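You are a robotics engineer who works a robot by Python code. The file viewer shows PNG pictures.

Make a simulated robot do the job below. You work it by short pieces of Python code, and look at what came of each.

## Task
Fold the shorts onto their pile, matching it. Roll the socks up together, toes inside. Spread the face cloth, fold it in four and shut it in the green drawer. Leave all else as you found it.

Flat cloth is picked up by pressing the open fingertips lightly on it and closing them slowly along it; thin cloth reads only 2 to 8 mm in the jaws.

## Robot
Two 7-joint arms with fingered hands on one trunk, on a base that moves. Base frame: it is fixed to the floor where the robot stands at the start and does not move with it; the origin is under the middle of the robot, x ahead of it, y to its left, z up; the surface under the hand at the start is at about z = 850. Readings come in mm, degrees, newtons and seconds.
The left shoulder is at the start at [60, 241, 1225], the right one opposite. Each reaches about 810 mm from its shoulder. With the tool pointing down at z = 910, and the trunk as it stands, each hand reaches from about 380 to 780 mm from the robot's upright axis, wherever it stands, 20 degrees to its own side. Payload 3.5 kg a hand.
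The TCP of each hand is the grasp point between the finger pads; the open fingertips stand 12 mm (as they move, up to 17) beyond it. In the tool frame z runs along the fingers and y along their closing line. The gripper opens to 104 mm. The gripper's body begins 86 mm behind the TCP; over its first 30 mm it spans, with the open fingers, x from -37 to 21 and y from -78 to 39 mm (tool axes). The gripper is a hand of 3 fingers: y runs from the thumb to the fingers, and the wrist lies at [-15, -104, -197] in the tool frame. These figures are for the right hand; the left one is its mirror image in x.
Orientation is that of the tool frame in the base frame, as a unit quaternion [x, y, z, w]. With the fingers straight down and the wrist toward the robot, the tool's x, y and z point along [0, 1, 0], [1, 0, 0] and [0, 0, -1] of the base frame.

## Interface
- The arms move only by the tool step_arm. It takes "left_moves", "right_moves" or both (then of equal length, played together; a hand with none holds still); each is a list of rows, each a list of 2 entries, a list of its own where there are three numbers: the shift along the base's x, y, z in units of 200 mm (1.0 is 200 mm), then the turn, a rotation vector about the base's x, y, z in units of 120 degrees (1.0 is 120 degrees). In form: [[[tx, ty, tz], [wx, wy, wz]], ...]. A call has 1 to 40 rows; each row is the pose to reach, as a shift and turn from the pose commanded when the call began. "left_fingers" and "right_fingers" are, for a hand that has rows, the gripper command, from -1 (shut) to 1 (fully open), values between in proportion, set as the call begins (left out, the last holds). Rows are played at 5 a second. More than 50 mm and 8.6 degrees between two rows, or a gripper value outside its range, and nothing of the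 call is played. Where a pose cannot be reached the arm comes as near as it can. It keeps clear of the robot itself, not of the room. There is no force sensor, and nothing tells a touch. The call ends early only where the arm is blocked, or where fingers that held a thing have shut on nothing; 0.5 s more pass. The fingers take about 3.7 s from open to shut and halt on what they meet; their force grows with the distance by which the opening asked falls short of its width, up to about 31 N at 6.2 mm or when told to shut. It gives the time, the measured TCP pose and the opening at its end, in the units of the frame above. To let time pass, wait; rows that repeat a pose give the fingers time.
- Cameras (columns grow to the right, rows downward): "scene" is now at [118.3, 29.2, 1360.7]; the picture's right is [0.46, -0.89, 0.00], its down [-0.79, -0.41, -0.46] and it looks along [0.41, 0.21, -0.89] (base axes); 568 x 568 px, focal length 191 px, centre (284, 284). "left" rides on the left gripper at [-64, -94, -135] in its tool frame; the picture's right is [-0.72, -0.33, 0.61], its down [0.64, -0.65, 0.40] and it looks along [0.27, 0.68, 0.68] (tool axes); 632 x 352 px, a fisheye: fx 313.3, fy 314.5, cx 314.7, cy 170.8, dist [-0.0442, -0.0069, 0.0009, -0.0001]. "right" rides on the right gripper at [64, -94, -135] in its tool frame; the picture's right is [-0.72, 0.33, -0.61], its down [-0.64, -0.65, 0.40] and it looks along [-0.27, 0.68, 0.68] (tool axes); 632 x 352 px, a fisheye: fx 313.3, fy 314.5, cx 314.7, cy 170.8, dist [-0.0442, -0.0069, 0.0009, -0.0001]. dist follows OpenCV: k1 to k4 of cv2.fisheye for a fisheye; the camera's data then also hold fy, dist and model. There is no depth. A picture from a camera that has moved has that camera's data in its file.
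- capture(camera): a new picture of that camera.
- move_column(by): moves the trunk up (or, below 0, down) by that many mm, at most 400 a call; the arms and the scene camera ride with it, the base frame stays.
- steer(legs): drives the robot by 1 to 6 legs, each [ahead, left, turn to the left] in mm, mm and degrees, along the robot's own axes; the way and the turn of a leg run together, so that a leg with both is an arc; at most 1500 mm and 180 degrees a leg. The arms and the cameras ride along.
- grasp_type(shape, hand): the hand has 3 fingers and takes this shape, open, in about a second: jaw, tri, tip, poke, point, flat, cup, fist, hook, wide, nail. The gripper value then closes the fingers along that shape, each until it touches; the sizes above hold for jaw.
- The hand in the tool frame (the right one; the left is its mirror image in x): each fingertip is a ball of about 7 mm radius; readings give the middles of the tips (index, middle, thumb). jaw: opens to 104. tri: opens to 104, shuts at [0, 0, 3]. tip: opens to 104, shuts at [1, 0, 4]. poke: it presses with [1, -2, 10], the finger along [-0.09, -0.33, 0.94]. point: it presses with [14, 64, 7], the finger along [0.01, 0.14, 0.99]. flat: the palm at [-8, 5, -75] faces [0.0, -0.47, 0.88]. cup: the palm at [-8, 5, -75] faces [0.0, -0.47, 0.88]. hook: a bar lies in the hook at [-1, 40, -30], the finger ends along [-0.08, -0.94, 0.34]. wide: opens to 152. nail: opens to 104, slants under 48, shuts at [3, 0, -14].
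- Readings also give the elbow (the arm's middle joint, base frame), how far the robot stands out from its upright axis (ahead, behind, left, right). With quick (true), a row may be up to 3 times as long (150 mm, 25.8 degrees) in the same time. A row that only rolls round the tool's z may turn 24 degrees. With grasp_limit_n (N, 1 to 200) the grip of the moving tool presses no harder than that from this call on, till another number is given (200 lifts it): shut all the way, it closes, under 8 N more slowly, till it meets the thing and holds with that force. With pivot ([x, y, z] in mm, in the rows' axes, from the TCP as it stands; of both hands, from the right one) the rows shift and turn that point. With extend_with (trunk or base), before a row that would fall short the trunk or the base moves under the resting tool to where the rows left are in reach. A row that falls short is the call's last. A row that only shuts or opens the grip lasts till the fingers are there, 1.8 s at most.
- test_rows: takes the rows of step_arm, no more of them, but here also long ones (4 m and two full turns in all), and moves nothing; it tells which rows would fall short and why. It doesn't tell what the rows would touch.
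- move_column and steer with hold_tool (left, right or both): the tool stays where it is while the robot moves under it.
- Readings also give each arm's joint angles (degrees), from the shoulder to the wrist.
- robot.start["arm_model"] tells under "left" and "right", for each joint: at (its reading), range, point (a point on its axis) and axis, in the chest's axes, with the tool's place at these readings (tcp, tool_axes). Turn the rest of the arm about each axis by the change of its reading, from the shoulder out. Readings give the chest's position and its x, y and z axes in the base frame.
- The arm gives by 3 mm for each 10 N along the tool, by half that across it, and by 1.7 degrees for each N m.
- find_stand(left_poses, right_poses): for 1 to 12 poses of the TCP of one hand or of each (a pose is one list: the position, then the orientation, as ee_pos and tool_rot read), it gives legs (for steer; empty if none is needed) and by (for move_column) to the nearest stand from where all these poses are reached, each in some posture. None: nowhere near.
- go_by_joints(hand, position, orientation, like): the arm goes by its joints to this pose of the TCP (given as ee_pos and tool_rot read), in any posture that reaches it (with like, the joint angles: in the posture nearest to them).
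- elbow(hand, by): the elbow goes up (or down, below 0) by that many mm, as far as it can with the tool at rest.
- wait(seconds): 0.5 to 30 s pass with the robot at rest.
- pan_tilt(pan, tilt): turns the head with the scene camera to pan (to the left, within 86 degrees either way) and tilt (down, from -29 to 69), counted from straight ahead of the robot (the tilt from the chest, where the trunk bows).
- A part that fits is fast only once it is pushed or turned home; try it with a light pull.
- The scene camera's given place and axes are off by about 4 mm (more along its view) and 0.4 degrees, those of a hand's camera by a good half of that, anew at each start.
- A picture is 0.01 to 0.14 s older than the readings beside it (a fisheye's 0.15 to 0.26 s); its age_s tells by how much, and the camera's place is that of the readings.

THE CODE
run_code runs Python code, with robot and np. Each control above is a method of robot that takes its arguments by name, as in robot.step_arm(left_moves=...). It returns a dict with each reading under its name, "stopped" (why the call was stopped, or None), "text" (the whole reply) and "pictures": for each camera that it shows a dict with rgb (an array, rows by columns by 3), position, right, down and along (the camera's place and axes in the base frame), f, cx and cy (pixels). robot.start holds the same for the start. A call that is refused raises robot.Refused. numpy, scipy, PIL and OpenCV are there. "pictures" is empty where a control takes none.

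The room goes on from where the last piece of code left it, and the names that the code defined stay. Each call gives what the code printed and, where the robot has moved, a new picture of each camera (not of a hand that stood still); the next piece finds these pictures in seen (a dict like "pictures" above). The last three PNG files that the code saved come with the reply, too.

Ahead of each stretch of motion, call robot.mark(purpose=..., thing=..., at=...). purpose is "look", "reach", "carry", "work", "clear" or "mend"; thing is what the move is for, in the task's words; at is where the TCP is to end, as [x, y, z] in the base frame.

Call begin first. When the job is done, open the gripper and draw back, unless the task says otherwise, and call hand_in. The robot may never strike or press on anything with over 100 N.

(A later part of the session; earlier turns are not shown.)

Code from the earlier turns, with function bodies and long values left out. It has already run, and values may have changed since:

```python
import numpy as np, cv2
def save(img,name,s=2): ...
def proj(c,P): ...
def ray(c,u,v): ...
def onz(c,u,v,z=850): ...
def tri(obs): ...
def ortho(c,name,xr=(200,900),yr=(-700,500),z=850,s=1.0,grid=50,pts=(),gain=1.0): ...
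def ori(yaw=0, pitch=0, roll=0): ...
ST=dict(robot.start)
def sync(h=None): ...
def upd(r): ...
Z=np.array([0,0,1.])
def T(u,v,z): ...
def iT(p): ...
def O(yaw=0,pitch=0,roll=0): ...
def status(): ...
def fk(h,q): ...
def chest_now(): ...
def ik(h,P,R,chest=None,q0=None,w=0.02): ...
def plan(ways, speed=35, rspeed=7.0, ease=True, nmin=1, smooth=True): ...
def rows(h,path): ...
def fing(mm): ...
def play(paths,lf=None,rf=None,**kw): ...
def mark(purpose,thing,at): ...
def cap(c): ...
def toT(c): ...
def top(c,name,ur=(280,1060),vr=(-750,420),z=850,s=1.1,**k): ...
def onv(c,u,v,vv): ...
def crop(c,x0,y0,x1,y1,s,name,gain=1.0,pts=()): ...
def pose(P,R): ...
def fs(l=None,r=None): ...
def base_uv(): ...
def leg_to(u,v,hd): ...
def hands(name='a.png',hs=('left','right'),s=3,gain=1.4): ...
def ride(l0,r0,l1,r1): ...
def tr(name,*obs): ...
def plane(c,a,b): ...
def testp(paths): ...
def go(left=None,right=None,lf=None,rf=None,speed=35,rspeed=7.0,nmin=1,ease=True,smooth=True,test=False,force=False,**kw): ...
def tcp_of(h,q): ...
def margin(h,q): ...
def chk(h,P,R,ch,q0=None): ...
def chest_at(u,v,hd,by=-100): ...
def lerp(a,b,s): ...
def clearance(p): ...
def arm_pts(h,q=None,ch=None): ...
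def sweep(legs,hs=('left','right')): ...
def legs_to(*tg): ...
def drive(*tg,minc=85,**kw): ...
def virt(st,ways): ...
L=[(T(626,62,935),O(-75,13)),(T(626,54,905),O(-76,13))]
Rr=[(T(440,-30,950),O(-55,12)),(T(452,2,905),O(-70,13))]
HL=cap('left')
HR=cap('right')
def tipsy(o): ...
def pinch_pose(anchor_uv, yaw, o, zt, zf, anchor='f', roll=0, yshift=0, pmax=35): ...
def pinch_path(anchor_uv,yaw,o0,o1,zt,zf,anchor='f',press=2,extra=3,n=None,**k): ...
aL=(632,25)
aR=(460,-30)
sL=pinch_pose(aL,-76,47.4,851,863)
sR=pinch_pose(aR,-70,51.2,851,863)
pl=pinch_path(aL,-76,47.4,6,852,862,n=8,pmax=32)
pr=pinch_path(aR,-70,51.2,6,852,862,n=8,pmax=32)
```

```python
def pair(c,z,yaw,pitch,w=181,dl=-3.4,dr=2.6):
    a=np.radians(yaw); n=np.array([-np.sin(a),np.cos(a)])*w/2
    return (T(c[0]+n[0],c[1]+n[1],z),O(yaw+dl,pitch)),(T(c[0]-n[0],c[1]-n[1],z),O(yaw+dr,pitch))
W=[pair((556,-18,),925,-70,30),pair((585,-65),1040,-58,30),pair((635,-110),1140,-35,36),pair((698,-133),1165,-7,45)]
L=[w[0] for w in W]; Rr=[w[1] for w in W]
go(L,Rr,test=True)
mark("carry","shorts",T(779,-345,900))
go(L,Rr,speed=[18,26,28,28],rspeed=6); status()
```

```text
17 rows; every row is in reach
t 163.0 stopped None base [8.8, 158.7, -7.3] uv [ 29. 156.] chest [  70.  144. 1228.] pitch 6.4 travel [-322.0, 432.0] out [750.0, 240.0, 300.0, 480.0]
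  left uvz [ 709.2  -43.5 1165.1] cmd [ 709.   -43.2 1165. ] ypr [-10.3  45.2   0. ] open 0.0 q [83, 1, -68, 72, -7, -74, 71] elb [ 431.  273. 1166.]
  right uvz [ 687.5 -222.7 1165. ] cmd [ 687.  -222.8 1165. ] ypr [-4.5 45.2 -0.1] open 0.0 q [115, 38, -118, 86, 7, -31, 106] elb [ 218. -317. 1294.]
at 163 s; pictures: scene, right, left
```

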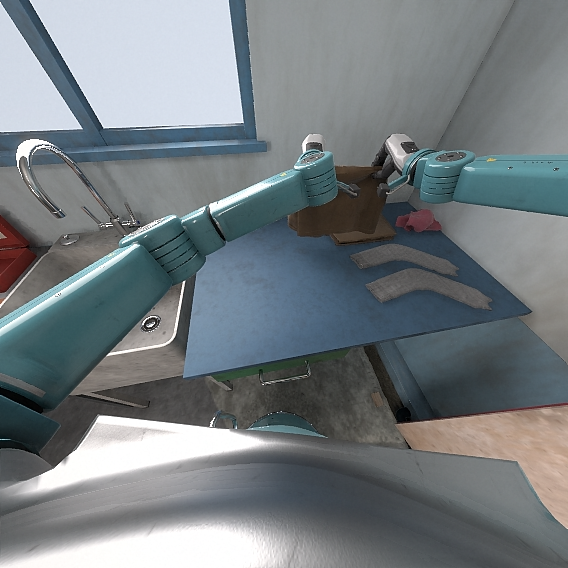

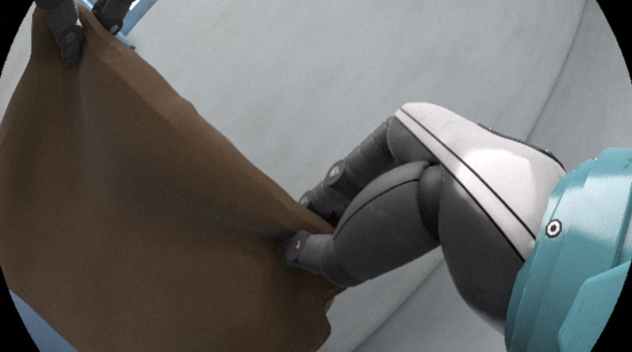

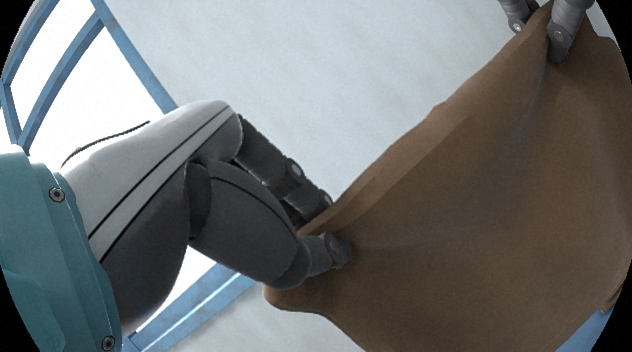

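```python
S10=cap('scene'); crop(S10,260,120,460,270,6,'b.png',1.6)
upd(robot.elbow(hand='right',by=-170)); sync(); status()
drive(198,-128,-8,minc=110)
upd(robot.pan_tilt(pan=-10,tilt=40));
S11=cap('scene'); crop(S11,190,160,450,380,5,'a.png',1.6)
```

```text
t 168.1 stopped None base [8.8, 158.7, -7.3] uv [ 29. 156.] chest [  70.  144. 1228.] pitch 6.3 travel [-322.0, 432.0] out [750.0, 240.0, 300.0, 470.0]
  left uvz [ 708.9  -43.3 1165. ] cmd [ 708.9  -43.3 1165. ] ypr [-10.4  45.    0.1] open 0.0 q [83, 1, -68, 72, -7, -74, 71] elb [ 431.  273. 1166.]
  right uvz [ 686.9 -222.6 1164.9] cmd [ 686.9 -222.6 1164.9] ypr [-4.5 45.  -0.1] open 0.0 q [70, 33, -47, 86, 20, -42, 40] elb [ 225. -300. 1128.]
legs [[221.5, -245.4, 6.8]] clear 154
t 170.8 stopped None base [217.6, -97.8, -0.7] uv [ 203. -125.] chest [ 241. -132. 1228.] pitch 6.4 travel [-322.0, 432.0] out [750.0, 240.0, 300.0, 470.0]
  left uvz [ 898.3 -240.8 1164.3] cmd [ 898.3 -240.8 1164.3] ypr [-3.5 44.9  0.1] open 0.0 q [83, 1, -68, 72, -7, -74, 71] elb [ 584.   40. 1165.]
  right uvz [ 898.1 -421.3 1164.3] cmd [ 898.1 -421.3 1164.3] ypr [ 2.4 45.  -0. ] open 0.0 q [70, 33, -47, 86, 20, -42, 40] elb [ 449. -553. 1128.]
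at 173 s; pictures: scene, right, left, b.png, a.png
```

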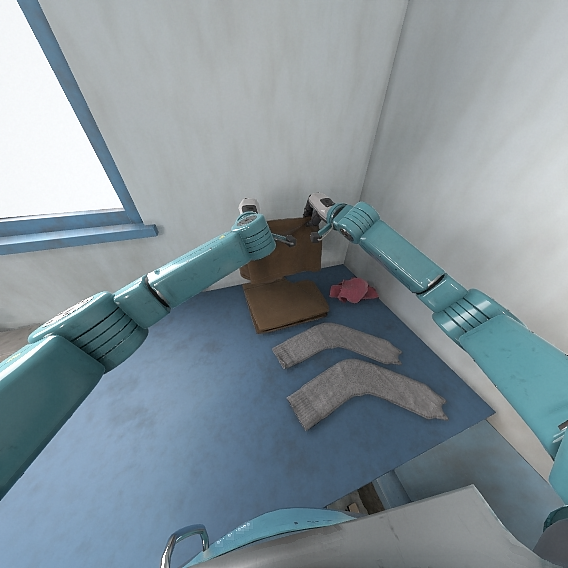

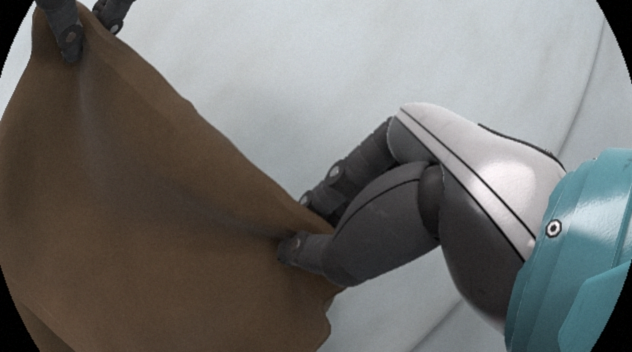

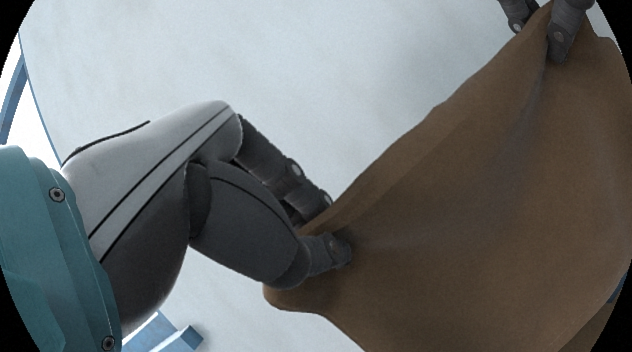

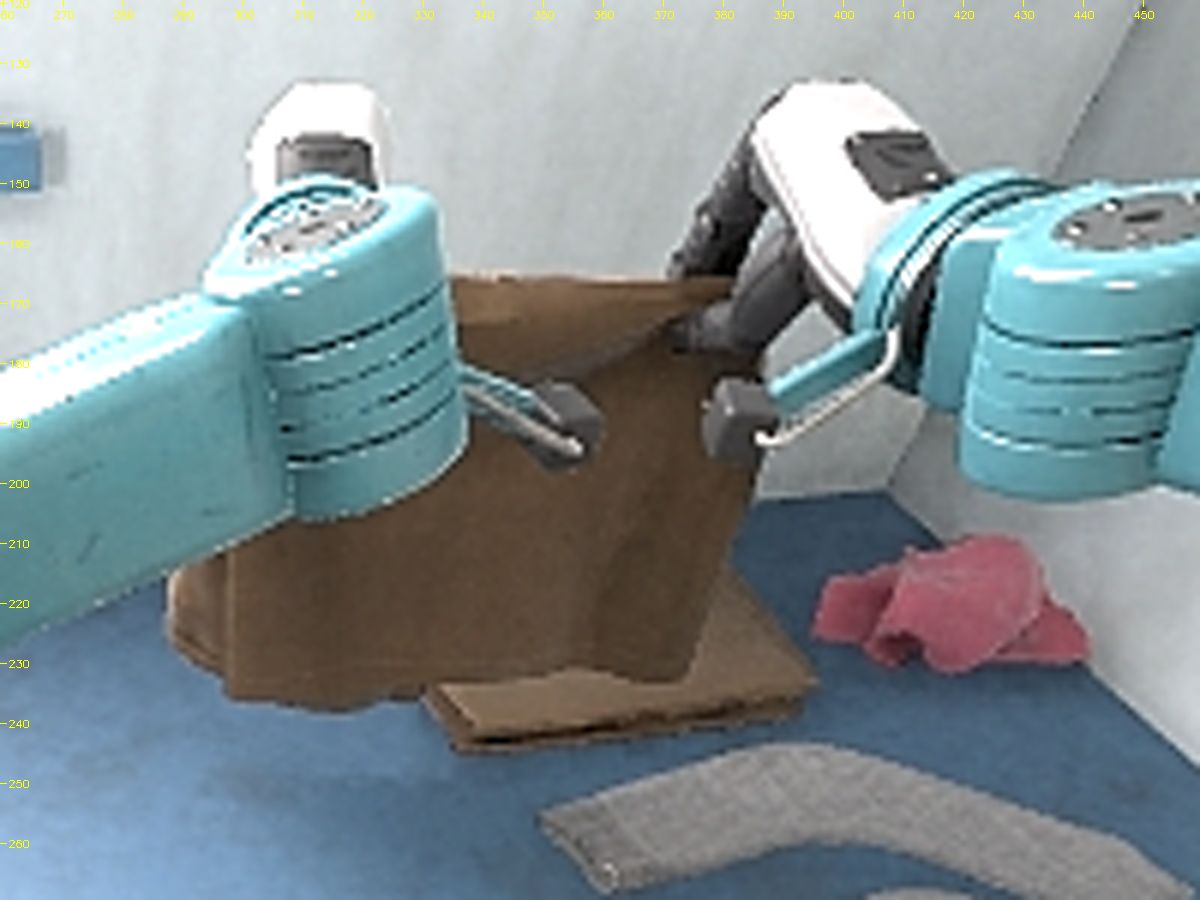

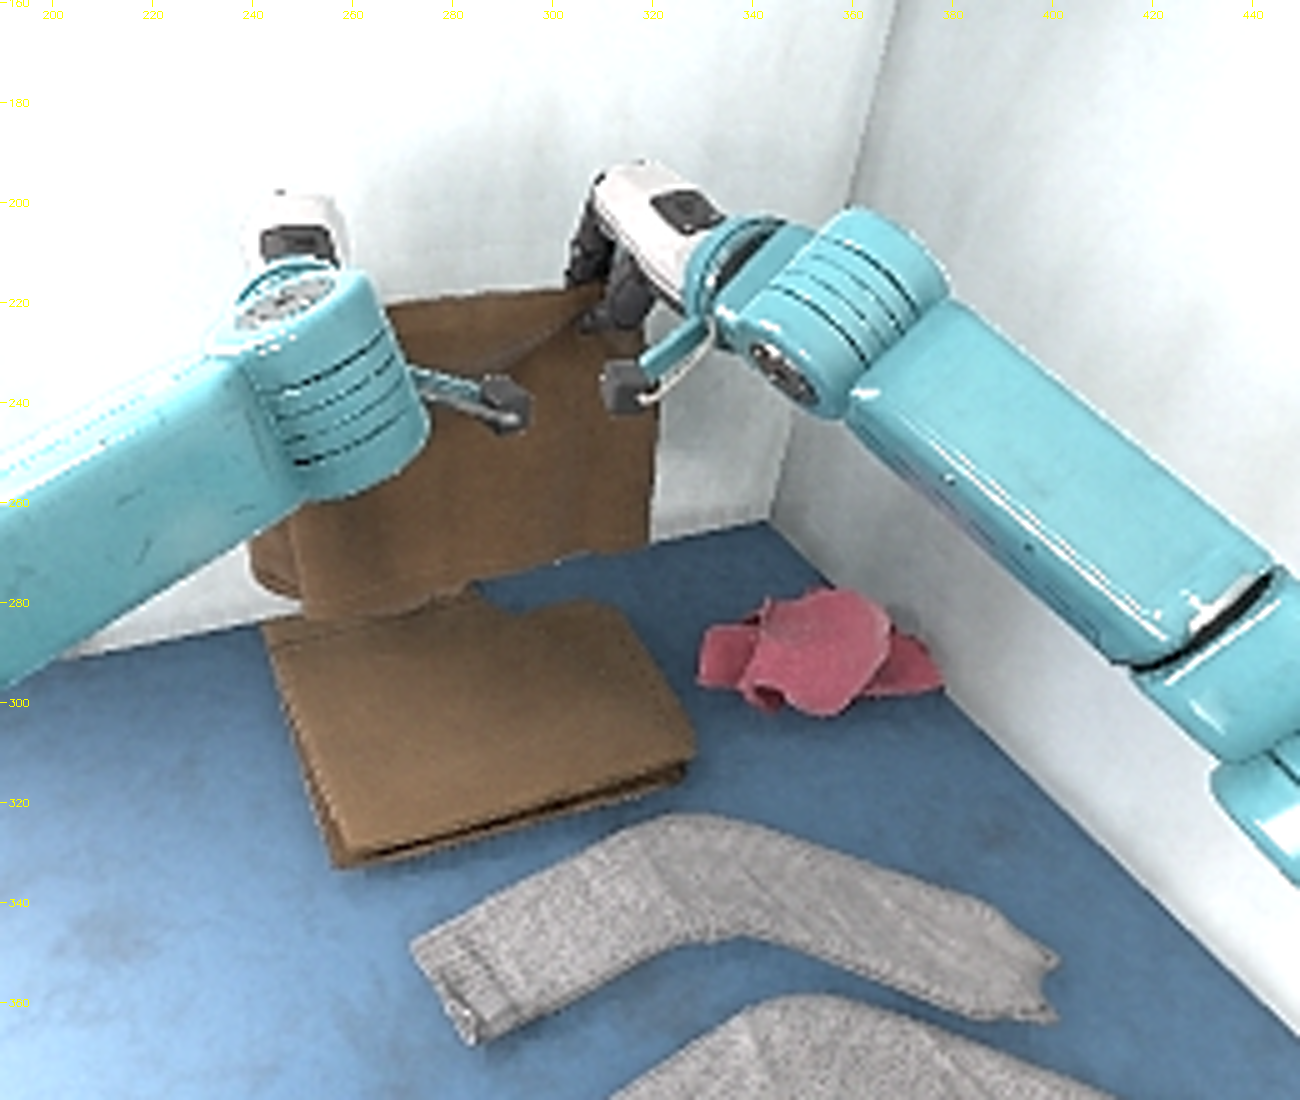

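```python
HL=cap('left');HR=cap('right')
def onu(c,a,b,uu):
    c=toT(c); d=ray(c,a,b); return c['position']+d*(uu-c['position'][0])/d[0]
print(iT(S11['position']).round())
for uu in (870,890,910,930,960):
    print(uu,[onu(S11,*p,uu).round().tolist() for p in [(250,282),(268,283),(300,272),(319,269),(241,276)]],'R',onu(HR,45,328,uu).round().tolist(),'L',onu(HL,605,310,uu).round().tolist())
top(S11,'a.png',ur=(650,1100),vr=(-720,-100),s=2,z=875,gain=1.3)
save(np.clip(np.hstack([HL['rgb'][150:,400:],HR['rgb'][150:,:232]]).astype(float)*2.2,0,255).astype(np.uint8),'b.png',3)
```

```text
[ 344. -161. 1392.]
870 [[870.0, -208.0, 968.0], [870.0, -272.0, 947.0], [870.0, -396.0, 969.0], [870.0, -474.0, 965.0], [870.0, -182.0, 1001.0]] R [870.0, -324.0, 986.0] L [870.0, -359.0, 979.0]
890 [[890.0, -210.0, 952.0], [890.0, -276.0, 930.0], [890.0, -404.0, 953.0], [890.0, -486.0, 949.0], [890.0, -182.0, 986.0]] R [890.0, -319.0, 956.0] L [890.0, -368.0, 948.0]
910 [[910.0, -212.0, 936.0], [910.0, -280.0, 914.0], [910.0, -413.0, 936.0], [910.0, -498.0, 932.0], [910.0, -183.0, 971.0]] R [910.0, -313.0, 926.0] L [910.0, -377.0, 917.0]
930 [[930.0, -214.0, 920.0], [930.0, -284.0, 897.0], [930.0, -422.0, 920.0], [930.0, -510.0, 916.0], [930.0, -184.0, 956.0]] R [930.0, -308.0, 895.0] L [930.0, -386.0, 886.0]
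960 [[960.0, -216.0, 896.0], [960.0, -291.0, 871.0], [960.0, -436.0, 896.0], [960.0, -527.0, 892.0], [960.0, -185.0, 934.0]] R [960.0, -300.0, 850.0] L [960.0, -400.0, 839.0]
at 176 s; pictures: a.png, b.png
```

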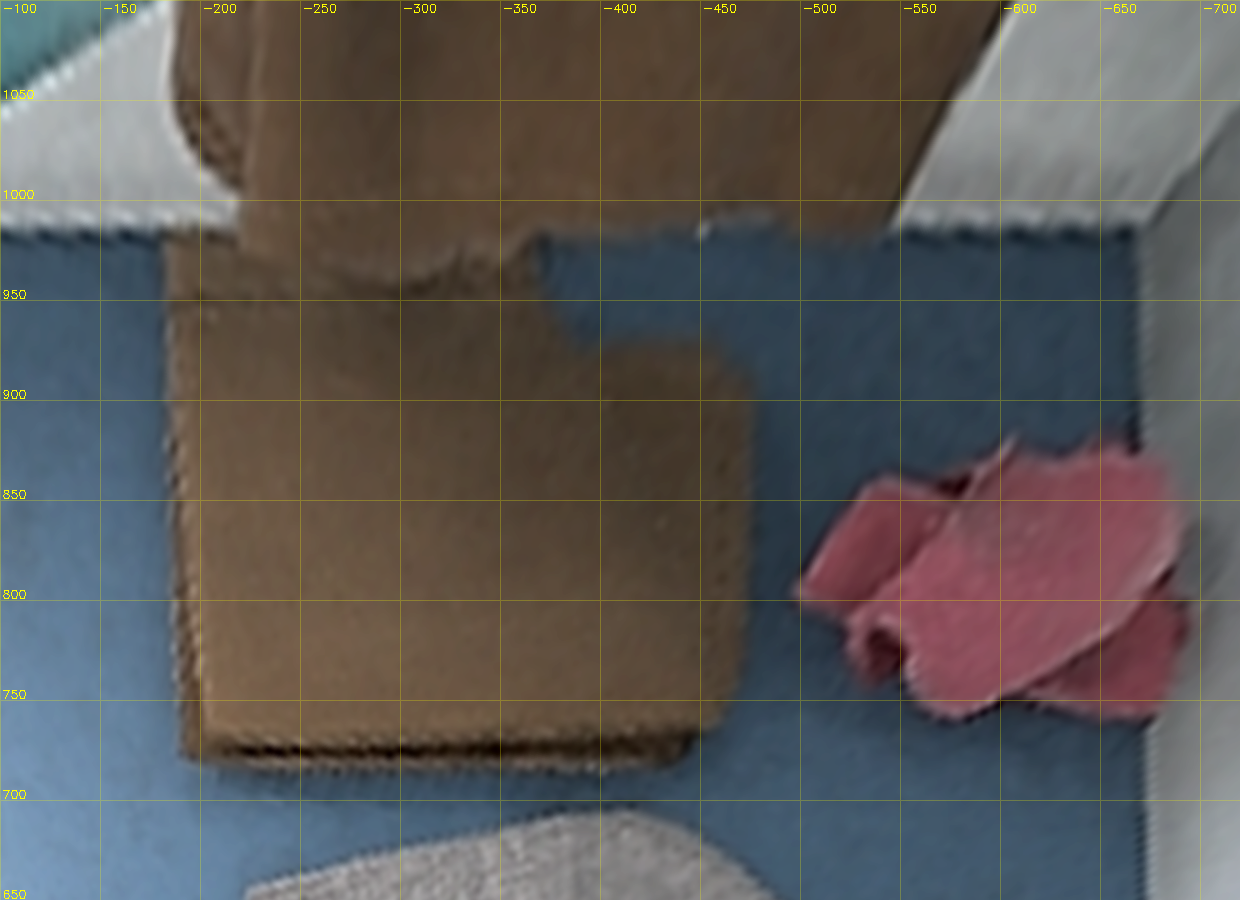

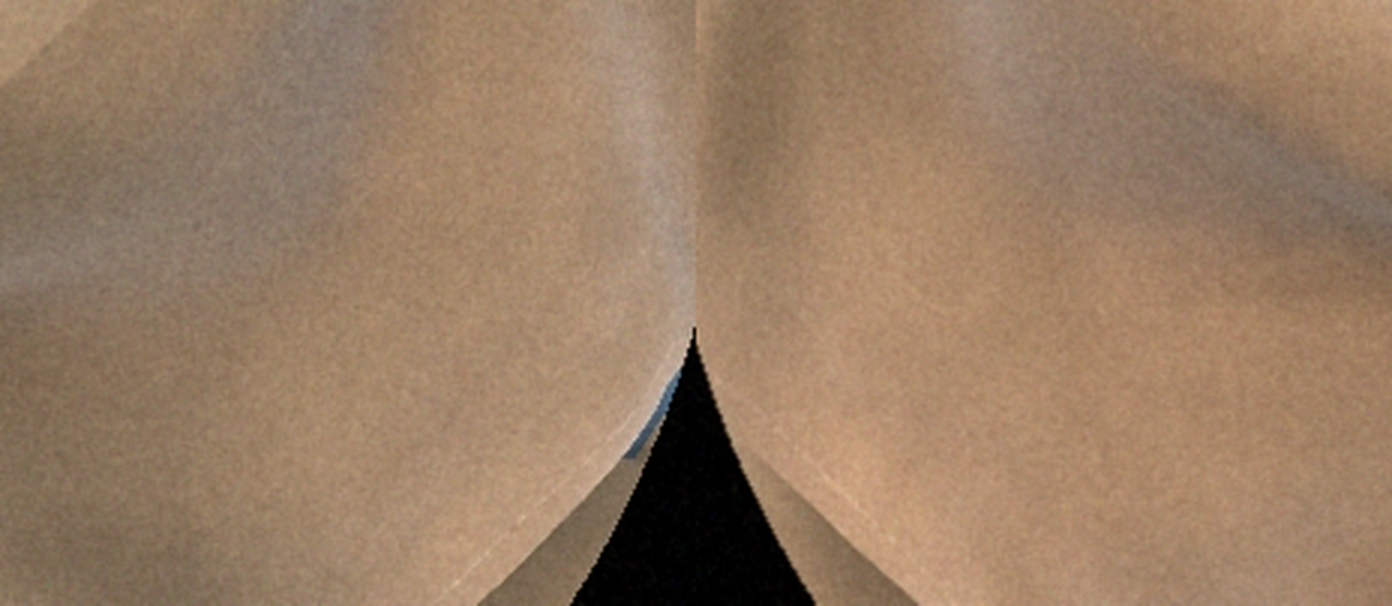

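```python
W=[pair((962,-337),1135,0,45),pair((970,-337),1098,0,45),pair((938,-337),1062,0,45),pair((880,-338),1005,0.5,45)]
L=[w[0] for w in W]; Rr=[w[1] for w in W]
go(L,Rr,speed=[20,12,14,18]); status()
S11=cap('scene'); crop(S11,190,180,450,380,5,'a.png',1.5)
```

```text
t 182.5 stopped None base [217.9, -98.2, -0.7] uv [ 203. -126.] chest [ 241. -132. 1228.] pitch 6.4 travel [-322.0, 432.0] out [740.0, 240.0, 290.0, 450.0]
  left uvz [ 878.5 -247.6 1005.7] cmd [ 879.2 -247.5 1005. ] ypr [-3.1 45.1  0.1] open 0.0 q [73, 0, -86, 66, -16, -71, 93] elb [ 567.   37. 1109.]
  right uvz [ 880.6 -428.8 1005.9] cmd [ 880.8 -428.5 1005. ] ypr [ 3.3 45.   0. ] open 0.0 q [48, 30, -38, 82, 3, -26, 41] elb [ 401. -532. 1036.]
at 183 s; pictures: scene, right, left, a.png
```

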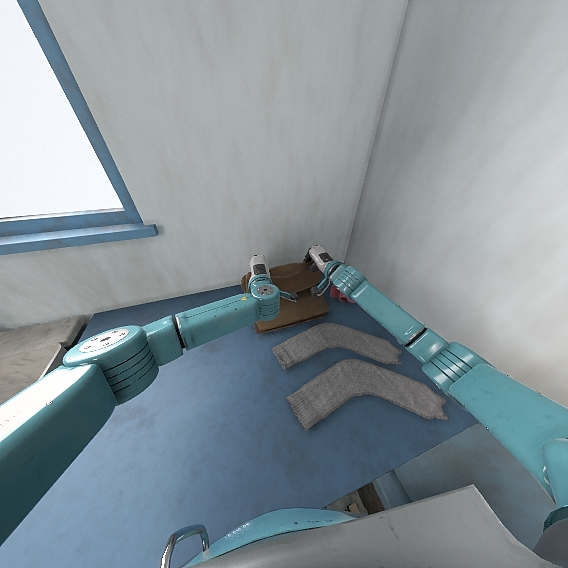

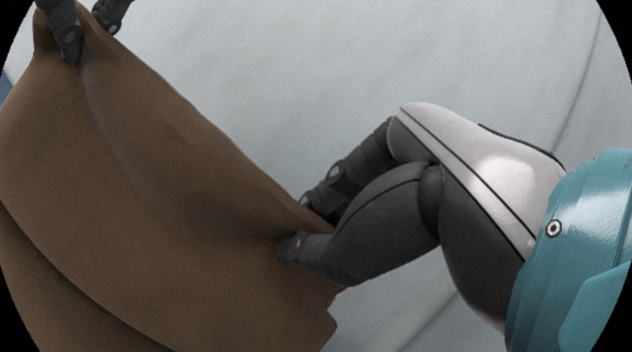

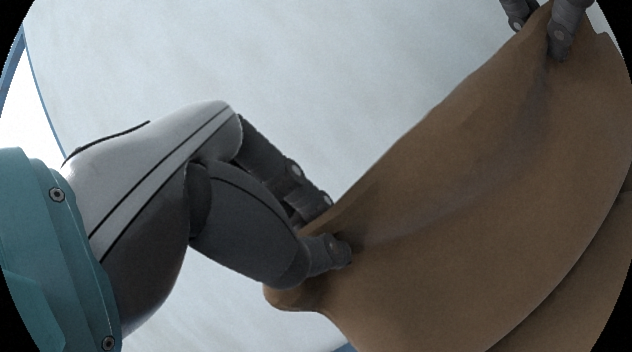

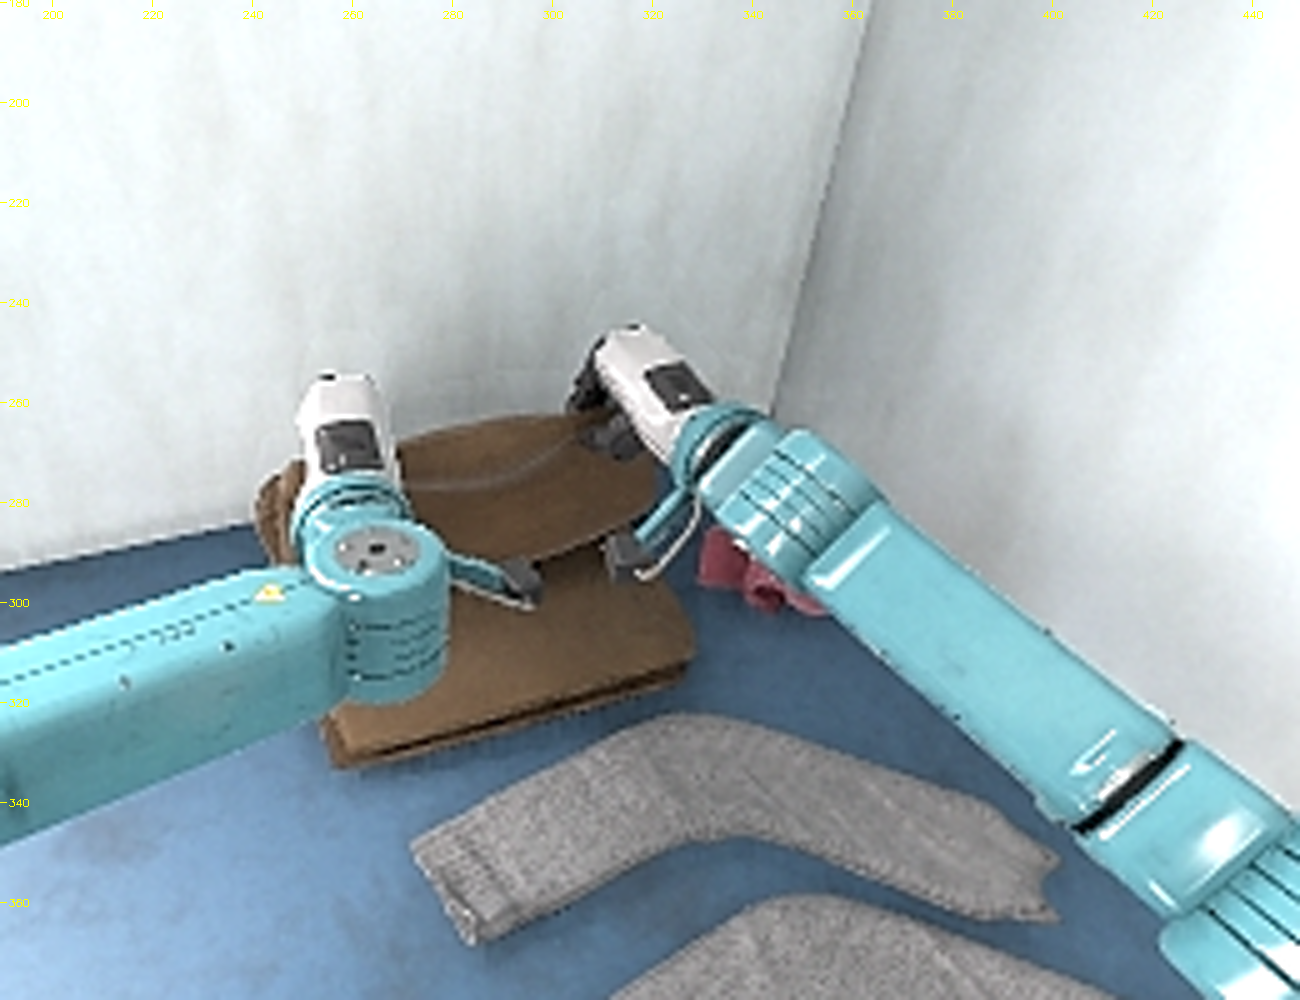

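```python
W=[pair((815,-339),942,0.5,46),pair((780,-340),903,0.5,48)]
L=[w[0] for w in W]; Rr=[w[1] for w in W]
go(L,Rr,speed=[18,12]); status()
S11=cap('scene'); crop(S11,190,200,450,380,5,'a.png',1.5); HL=cap('left'); HR=cap('right')
```

```text
t 185.5 stopped None base [217.9, -98.2, -0.7] uv [ 203. -126.] chest [ 241. -132. 1228.] pitch 6.3 travel [-322.0, 432.0] out [640.0, 240.0, 290.0, 440.0]
  left uvz [ 779.1 -249.3  904.2] cmd [ 779.2 -249.5  903. ] ypr [-2.9 47.9 -0.5] open 0.0 q [59, 0, -95, 73, -31, -83, 104] elb [ 528.   42. 1043.]
  right uvz [ 780.  -430.2  903.6] cmd [ 780.8 -430.5  903. ] ypr [ 3.6 47.7 -0.4] open 0.0 q [18, 27, -22, 94, -18, -14, 47] elb [ 290. -509.  963.]
at 186 s; pictures: scene, right, left, a.png
```

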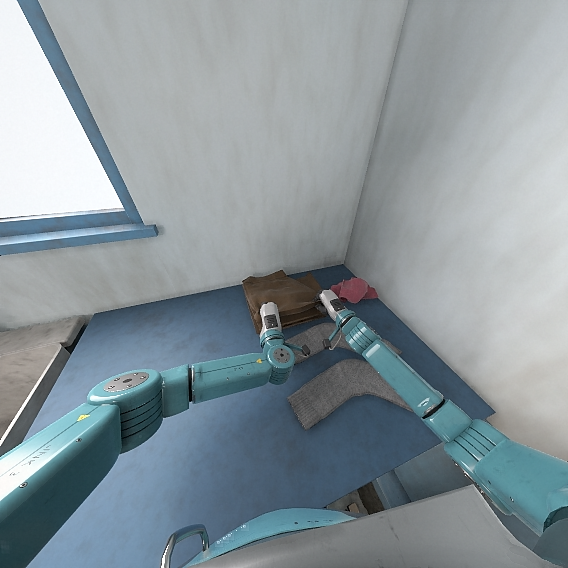

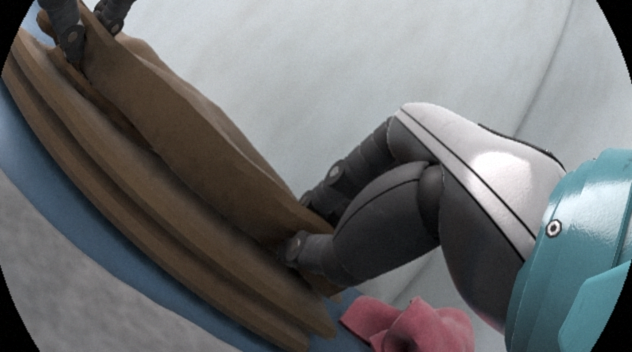

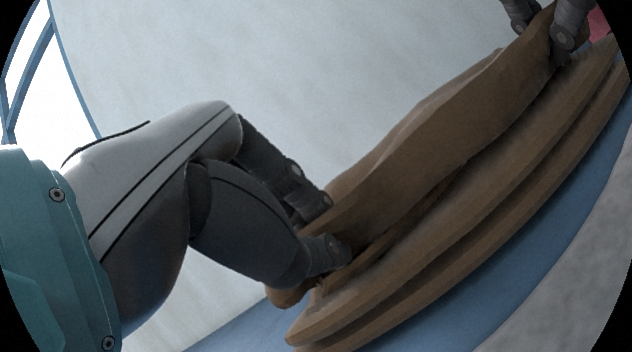

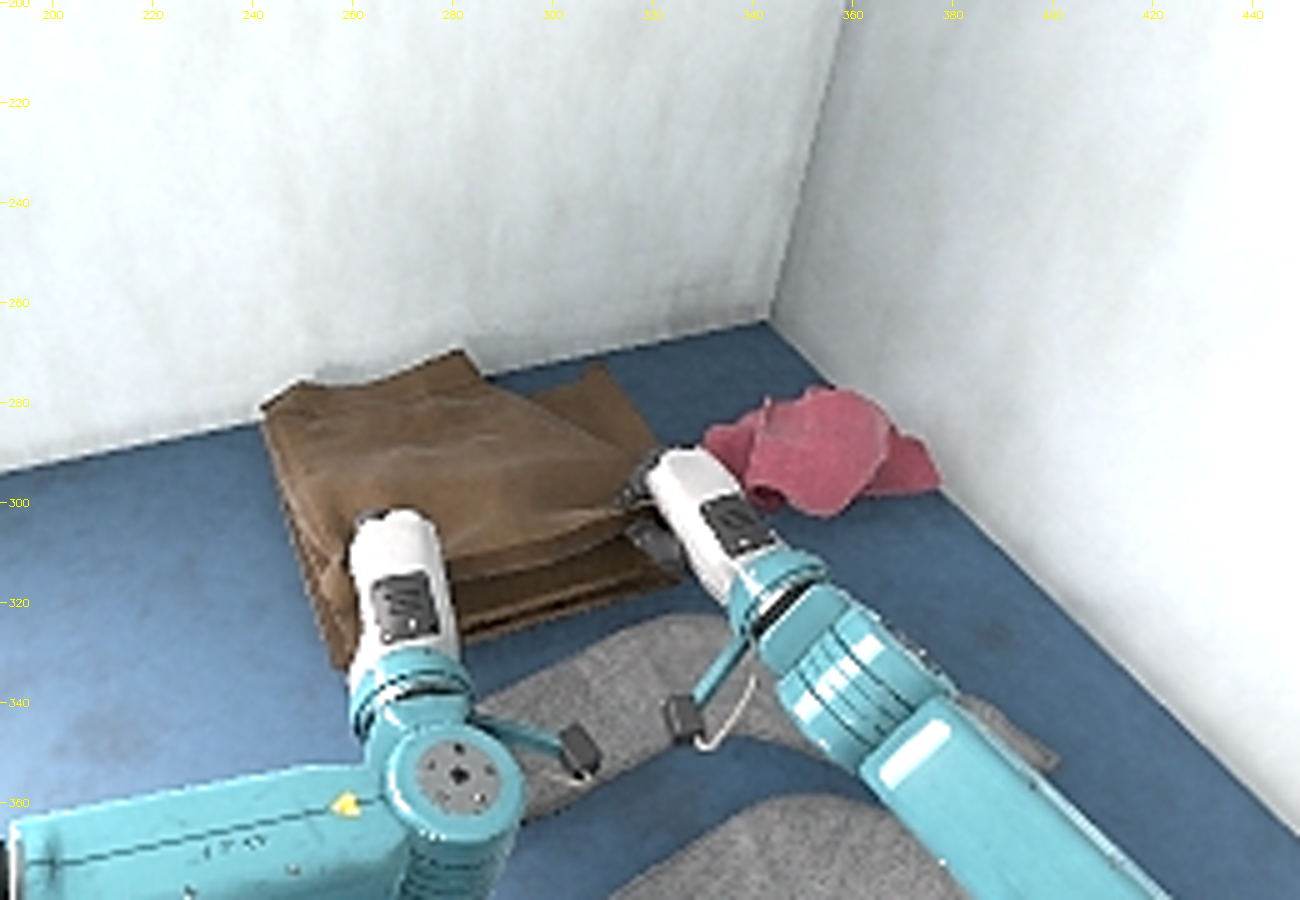

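```python
crop(HL,250,100,530,352,4,'a.png',2.0); crop(HR,0,0,280,252,4,'b.png',2.2); top(S11,'c.png',ur=(650,1100),vr=(-620,-100),s=2.2,z=890,gain=1.4)
```

```text
at 186 s; pictures: a.png, b.png, c.png
```

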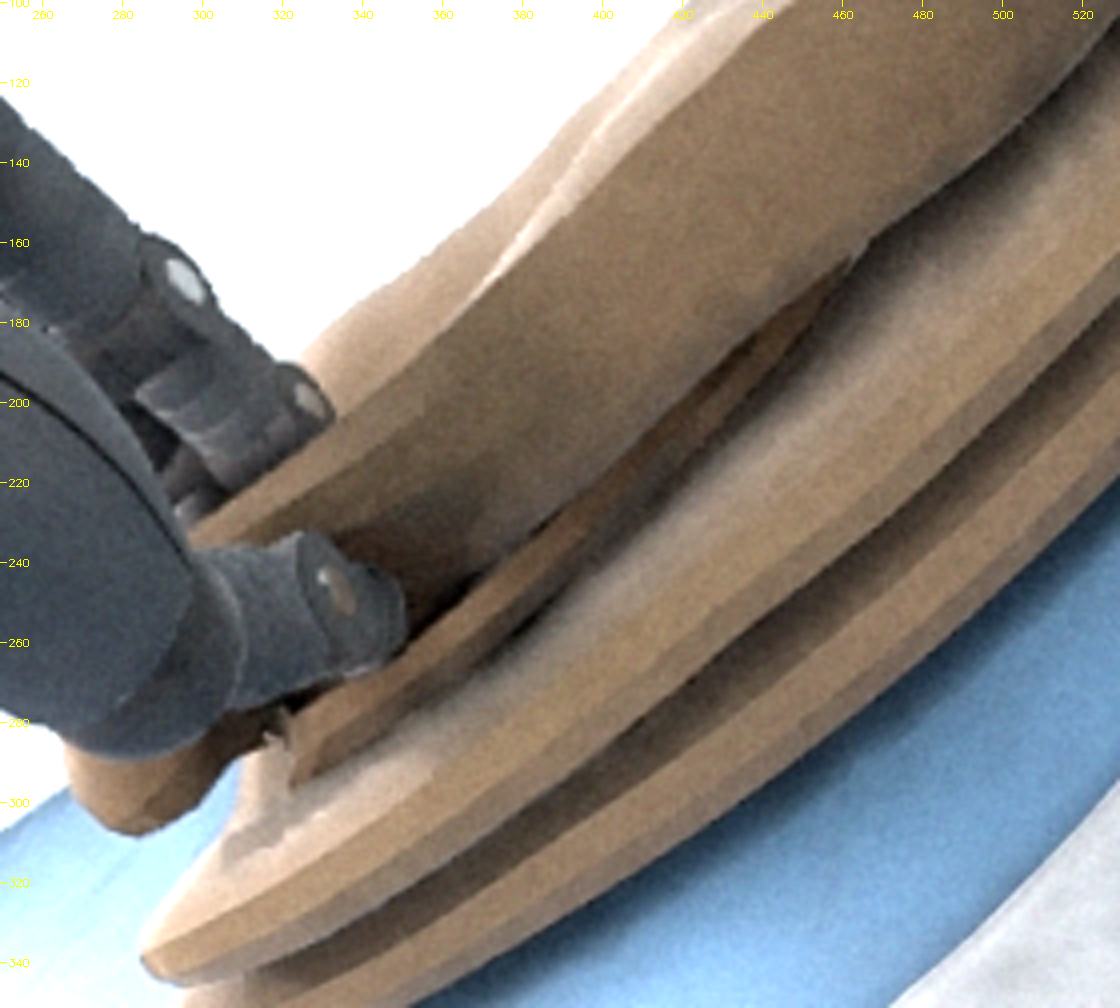

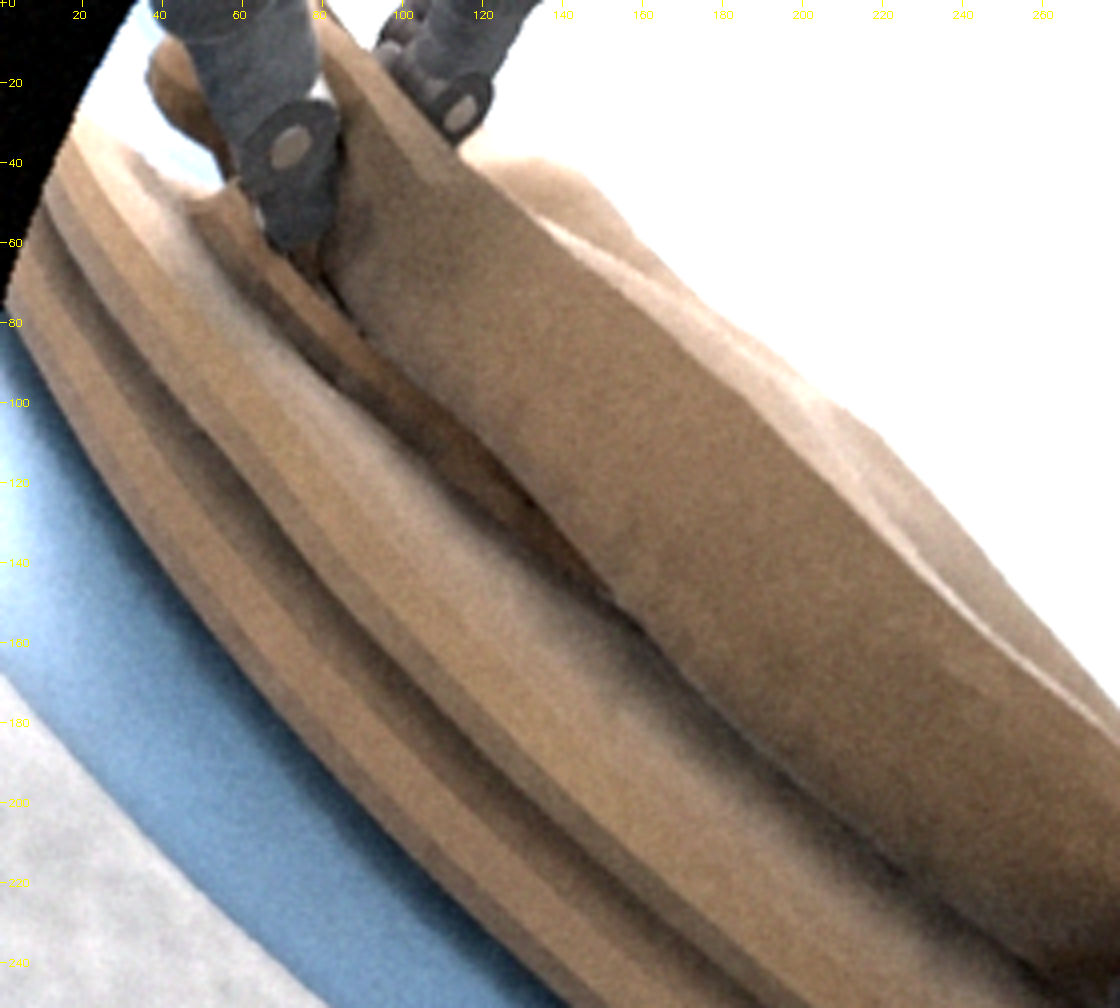

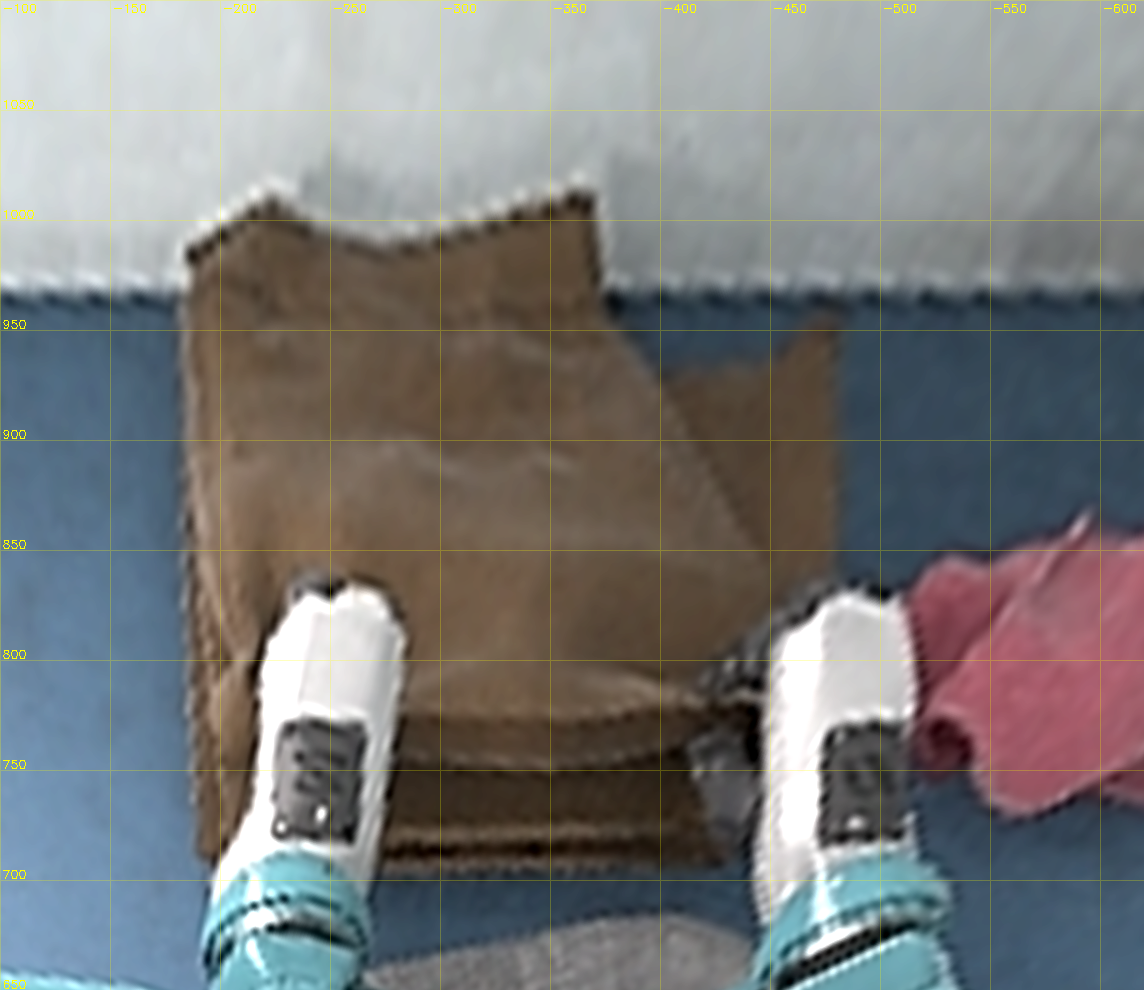

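```python
W=[pair((764,-342),922,0.5,48)]
go([w[0] for w in W],[w[1] for w in W],speed=8); status()
S11=cap('scene'); HL=cap('left'); HR=cap('right')
crop(HL,250,100,530,352,4,'a.png',2.0); top(S11,'c.png',ur=(650,1100),vr=(-620,-100),s=2.2,z=890,gain=1.4)
```

```text
t 187.3 stopped None base [217.9, -98.1, -0.7] uv [ 203. -126.] chest [ 241. -132. 1228.] pitch 6.3 travel [-322.0, 432.0] out [620.0, 240.0, 300.0, 460.0]
  left uvz [ 763.2 -251.   922.6] cmd [ 763.2 -251.5  922. ] ypr [-3.  48.2  0.2] open 0.0 q [61, 1, -96, 79, -30, -88, 101] elb [ 532.   45. 1047.]
  right uvz [ 764.6 -432.5  922.2] cmd [ 764.8 -432.5  922. ] ypr [ 3.2 47.9  0. ] open 0.0 q [16, 30, -22, 100, -16, -18, 47] elb [ 277. -523.  967.]
at 187 s; pictures: scene, right, left, a.png, c.png
```

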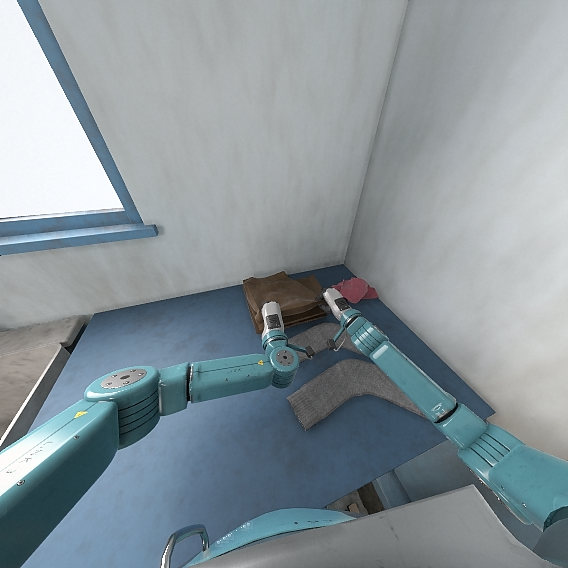

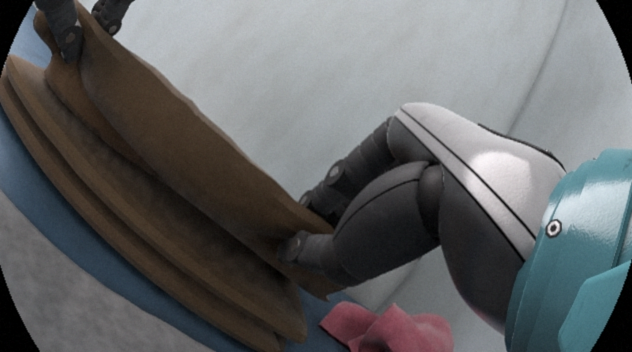

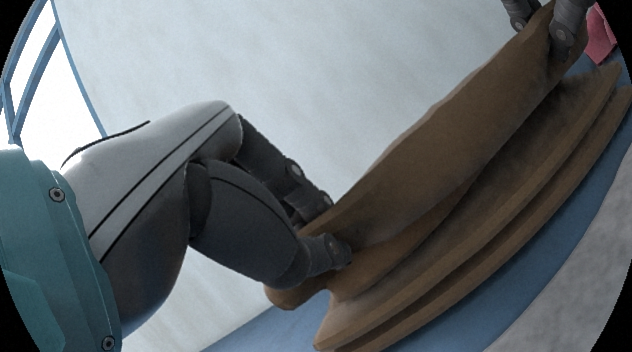

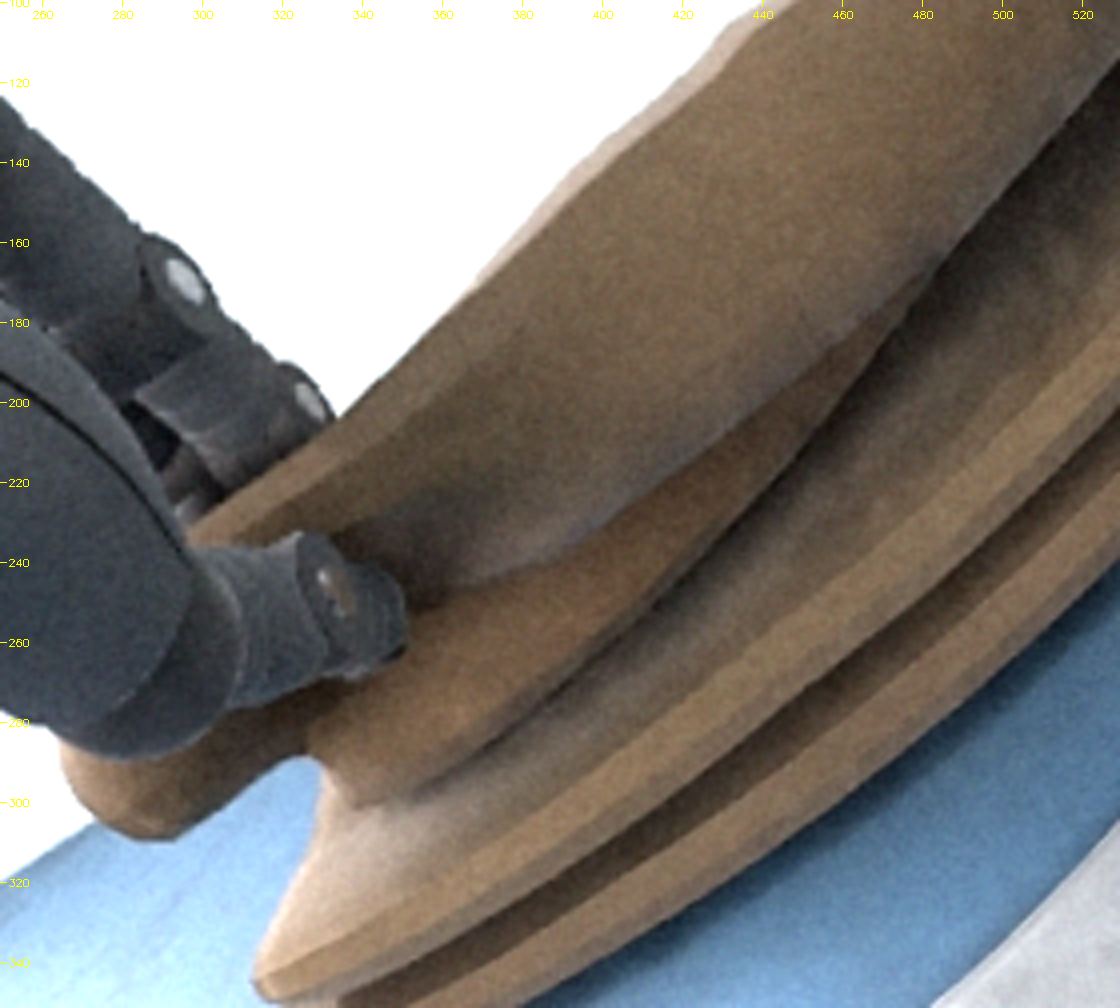

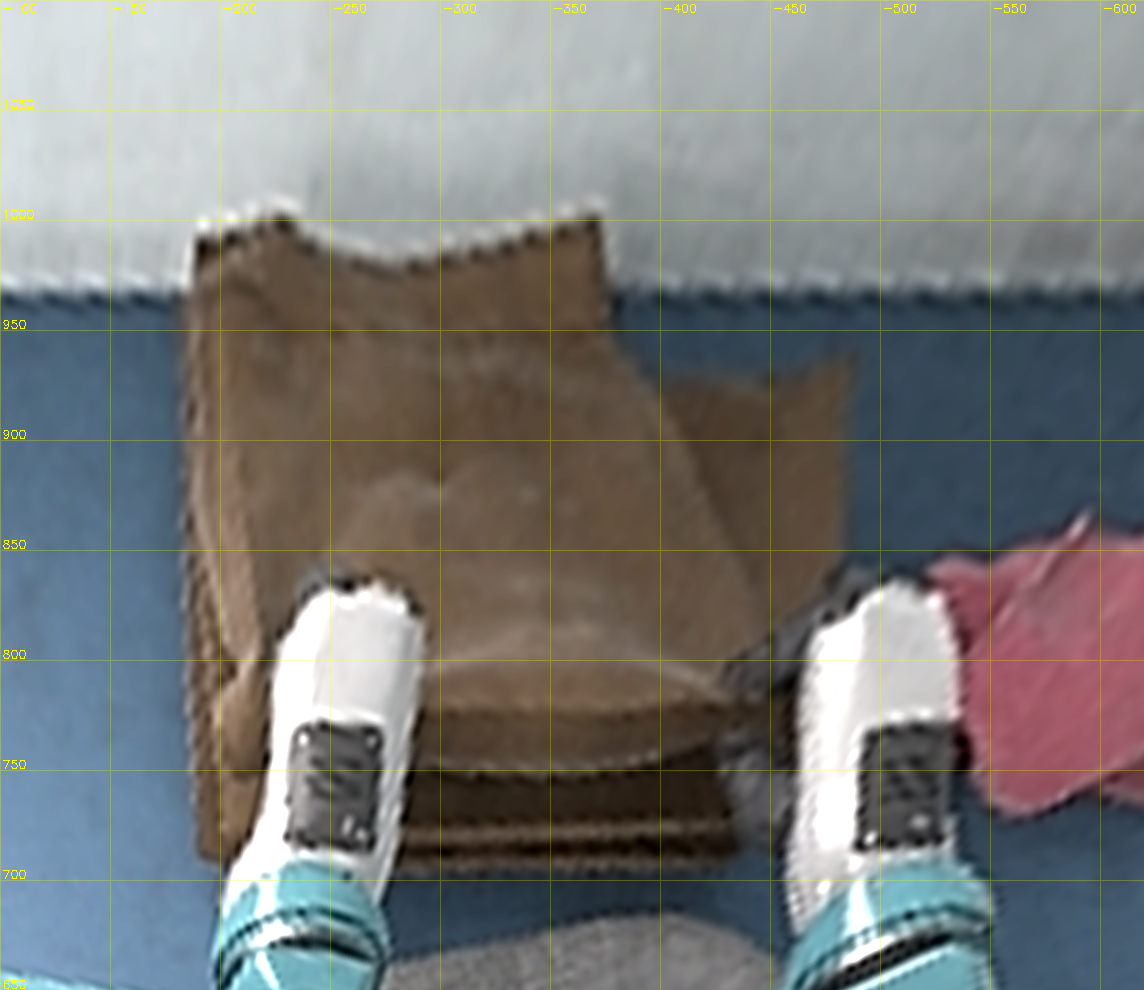

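```python
W=[pair((757,-343),904,0.5,48)]
go([w[0] for w in W],[w[1] for w in W],speed=8)
mark("clear","shorts",T(680,-343,960))
W=[pair((757,-343),912,0.5,48)]
go([w[0] for w in W],[w[1] for w in W],lf=32,rf=32,nmin=7)
W=[pair((728,-343),914,0.5,46),pair((690,-343),955,0,32)]
go([w[0] for w in W],[w[1] for w in W],speed=[10,20]); status()
S11=cap('scene'); HL=cap('left'); HR=cap('right'); crop(S11,190,200,450,380,5,'a.png',1.5)
```

```text
t 193.1 stopped None base [217.9, -98.2, -0.7] uv [ 203. -126.] chest [ 241. -132. 1228.] pitch 6.3 travel [-322.0, 432.0] out [570.0, 240.0, 300.0, 540.0]
  left uvz [ 689.8 -252.1  955.3] cmd [ 690.  -252.5  955. ] ypr [-3.5 32.2  0. ] open 33.3 q [61, 2, -88, 100, -14, -101, 87] elb [ 538.   51. 1052.]
  right uvz [ 689.2 -433.2  955.2] cmd [ 690.  -433.5  955. ] ypr [ 2.3 31.9  0.1] open 33.0 q [17, 49, -27, 124, 6, -47, 47] elb [ 259. -598. 1025.]
at 193 s; pictures: scene, right, left, a.png
```

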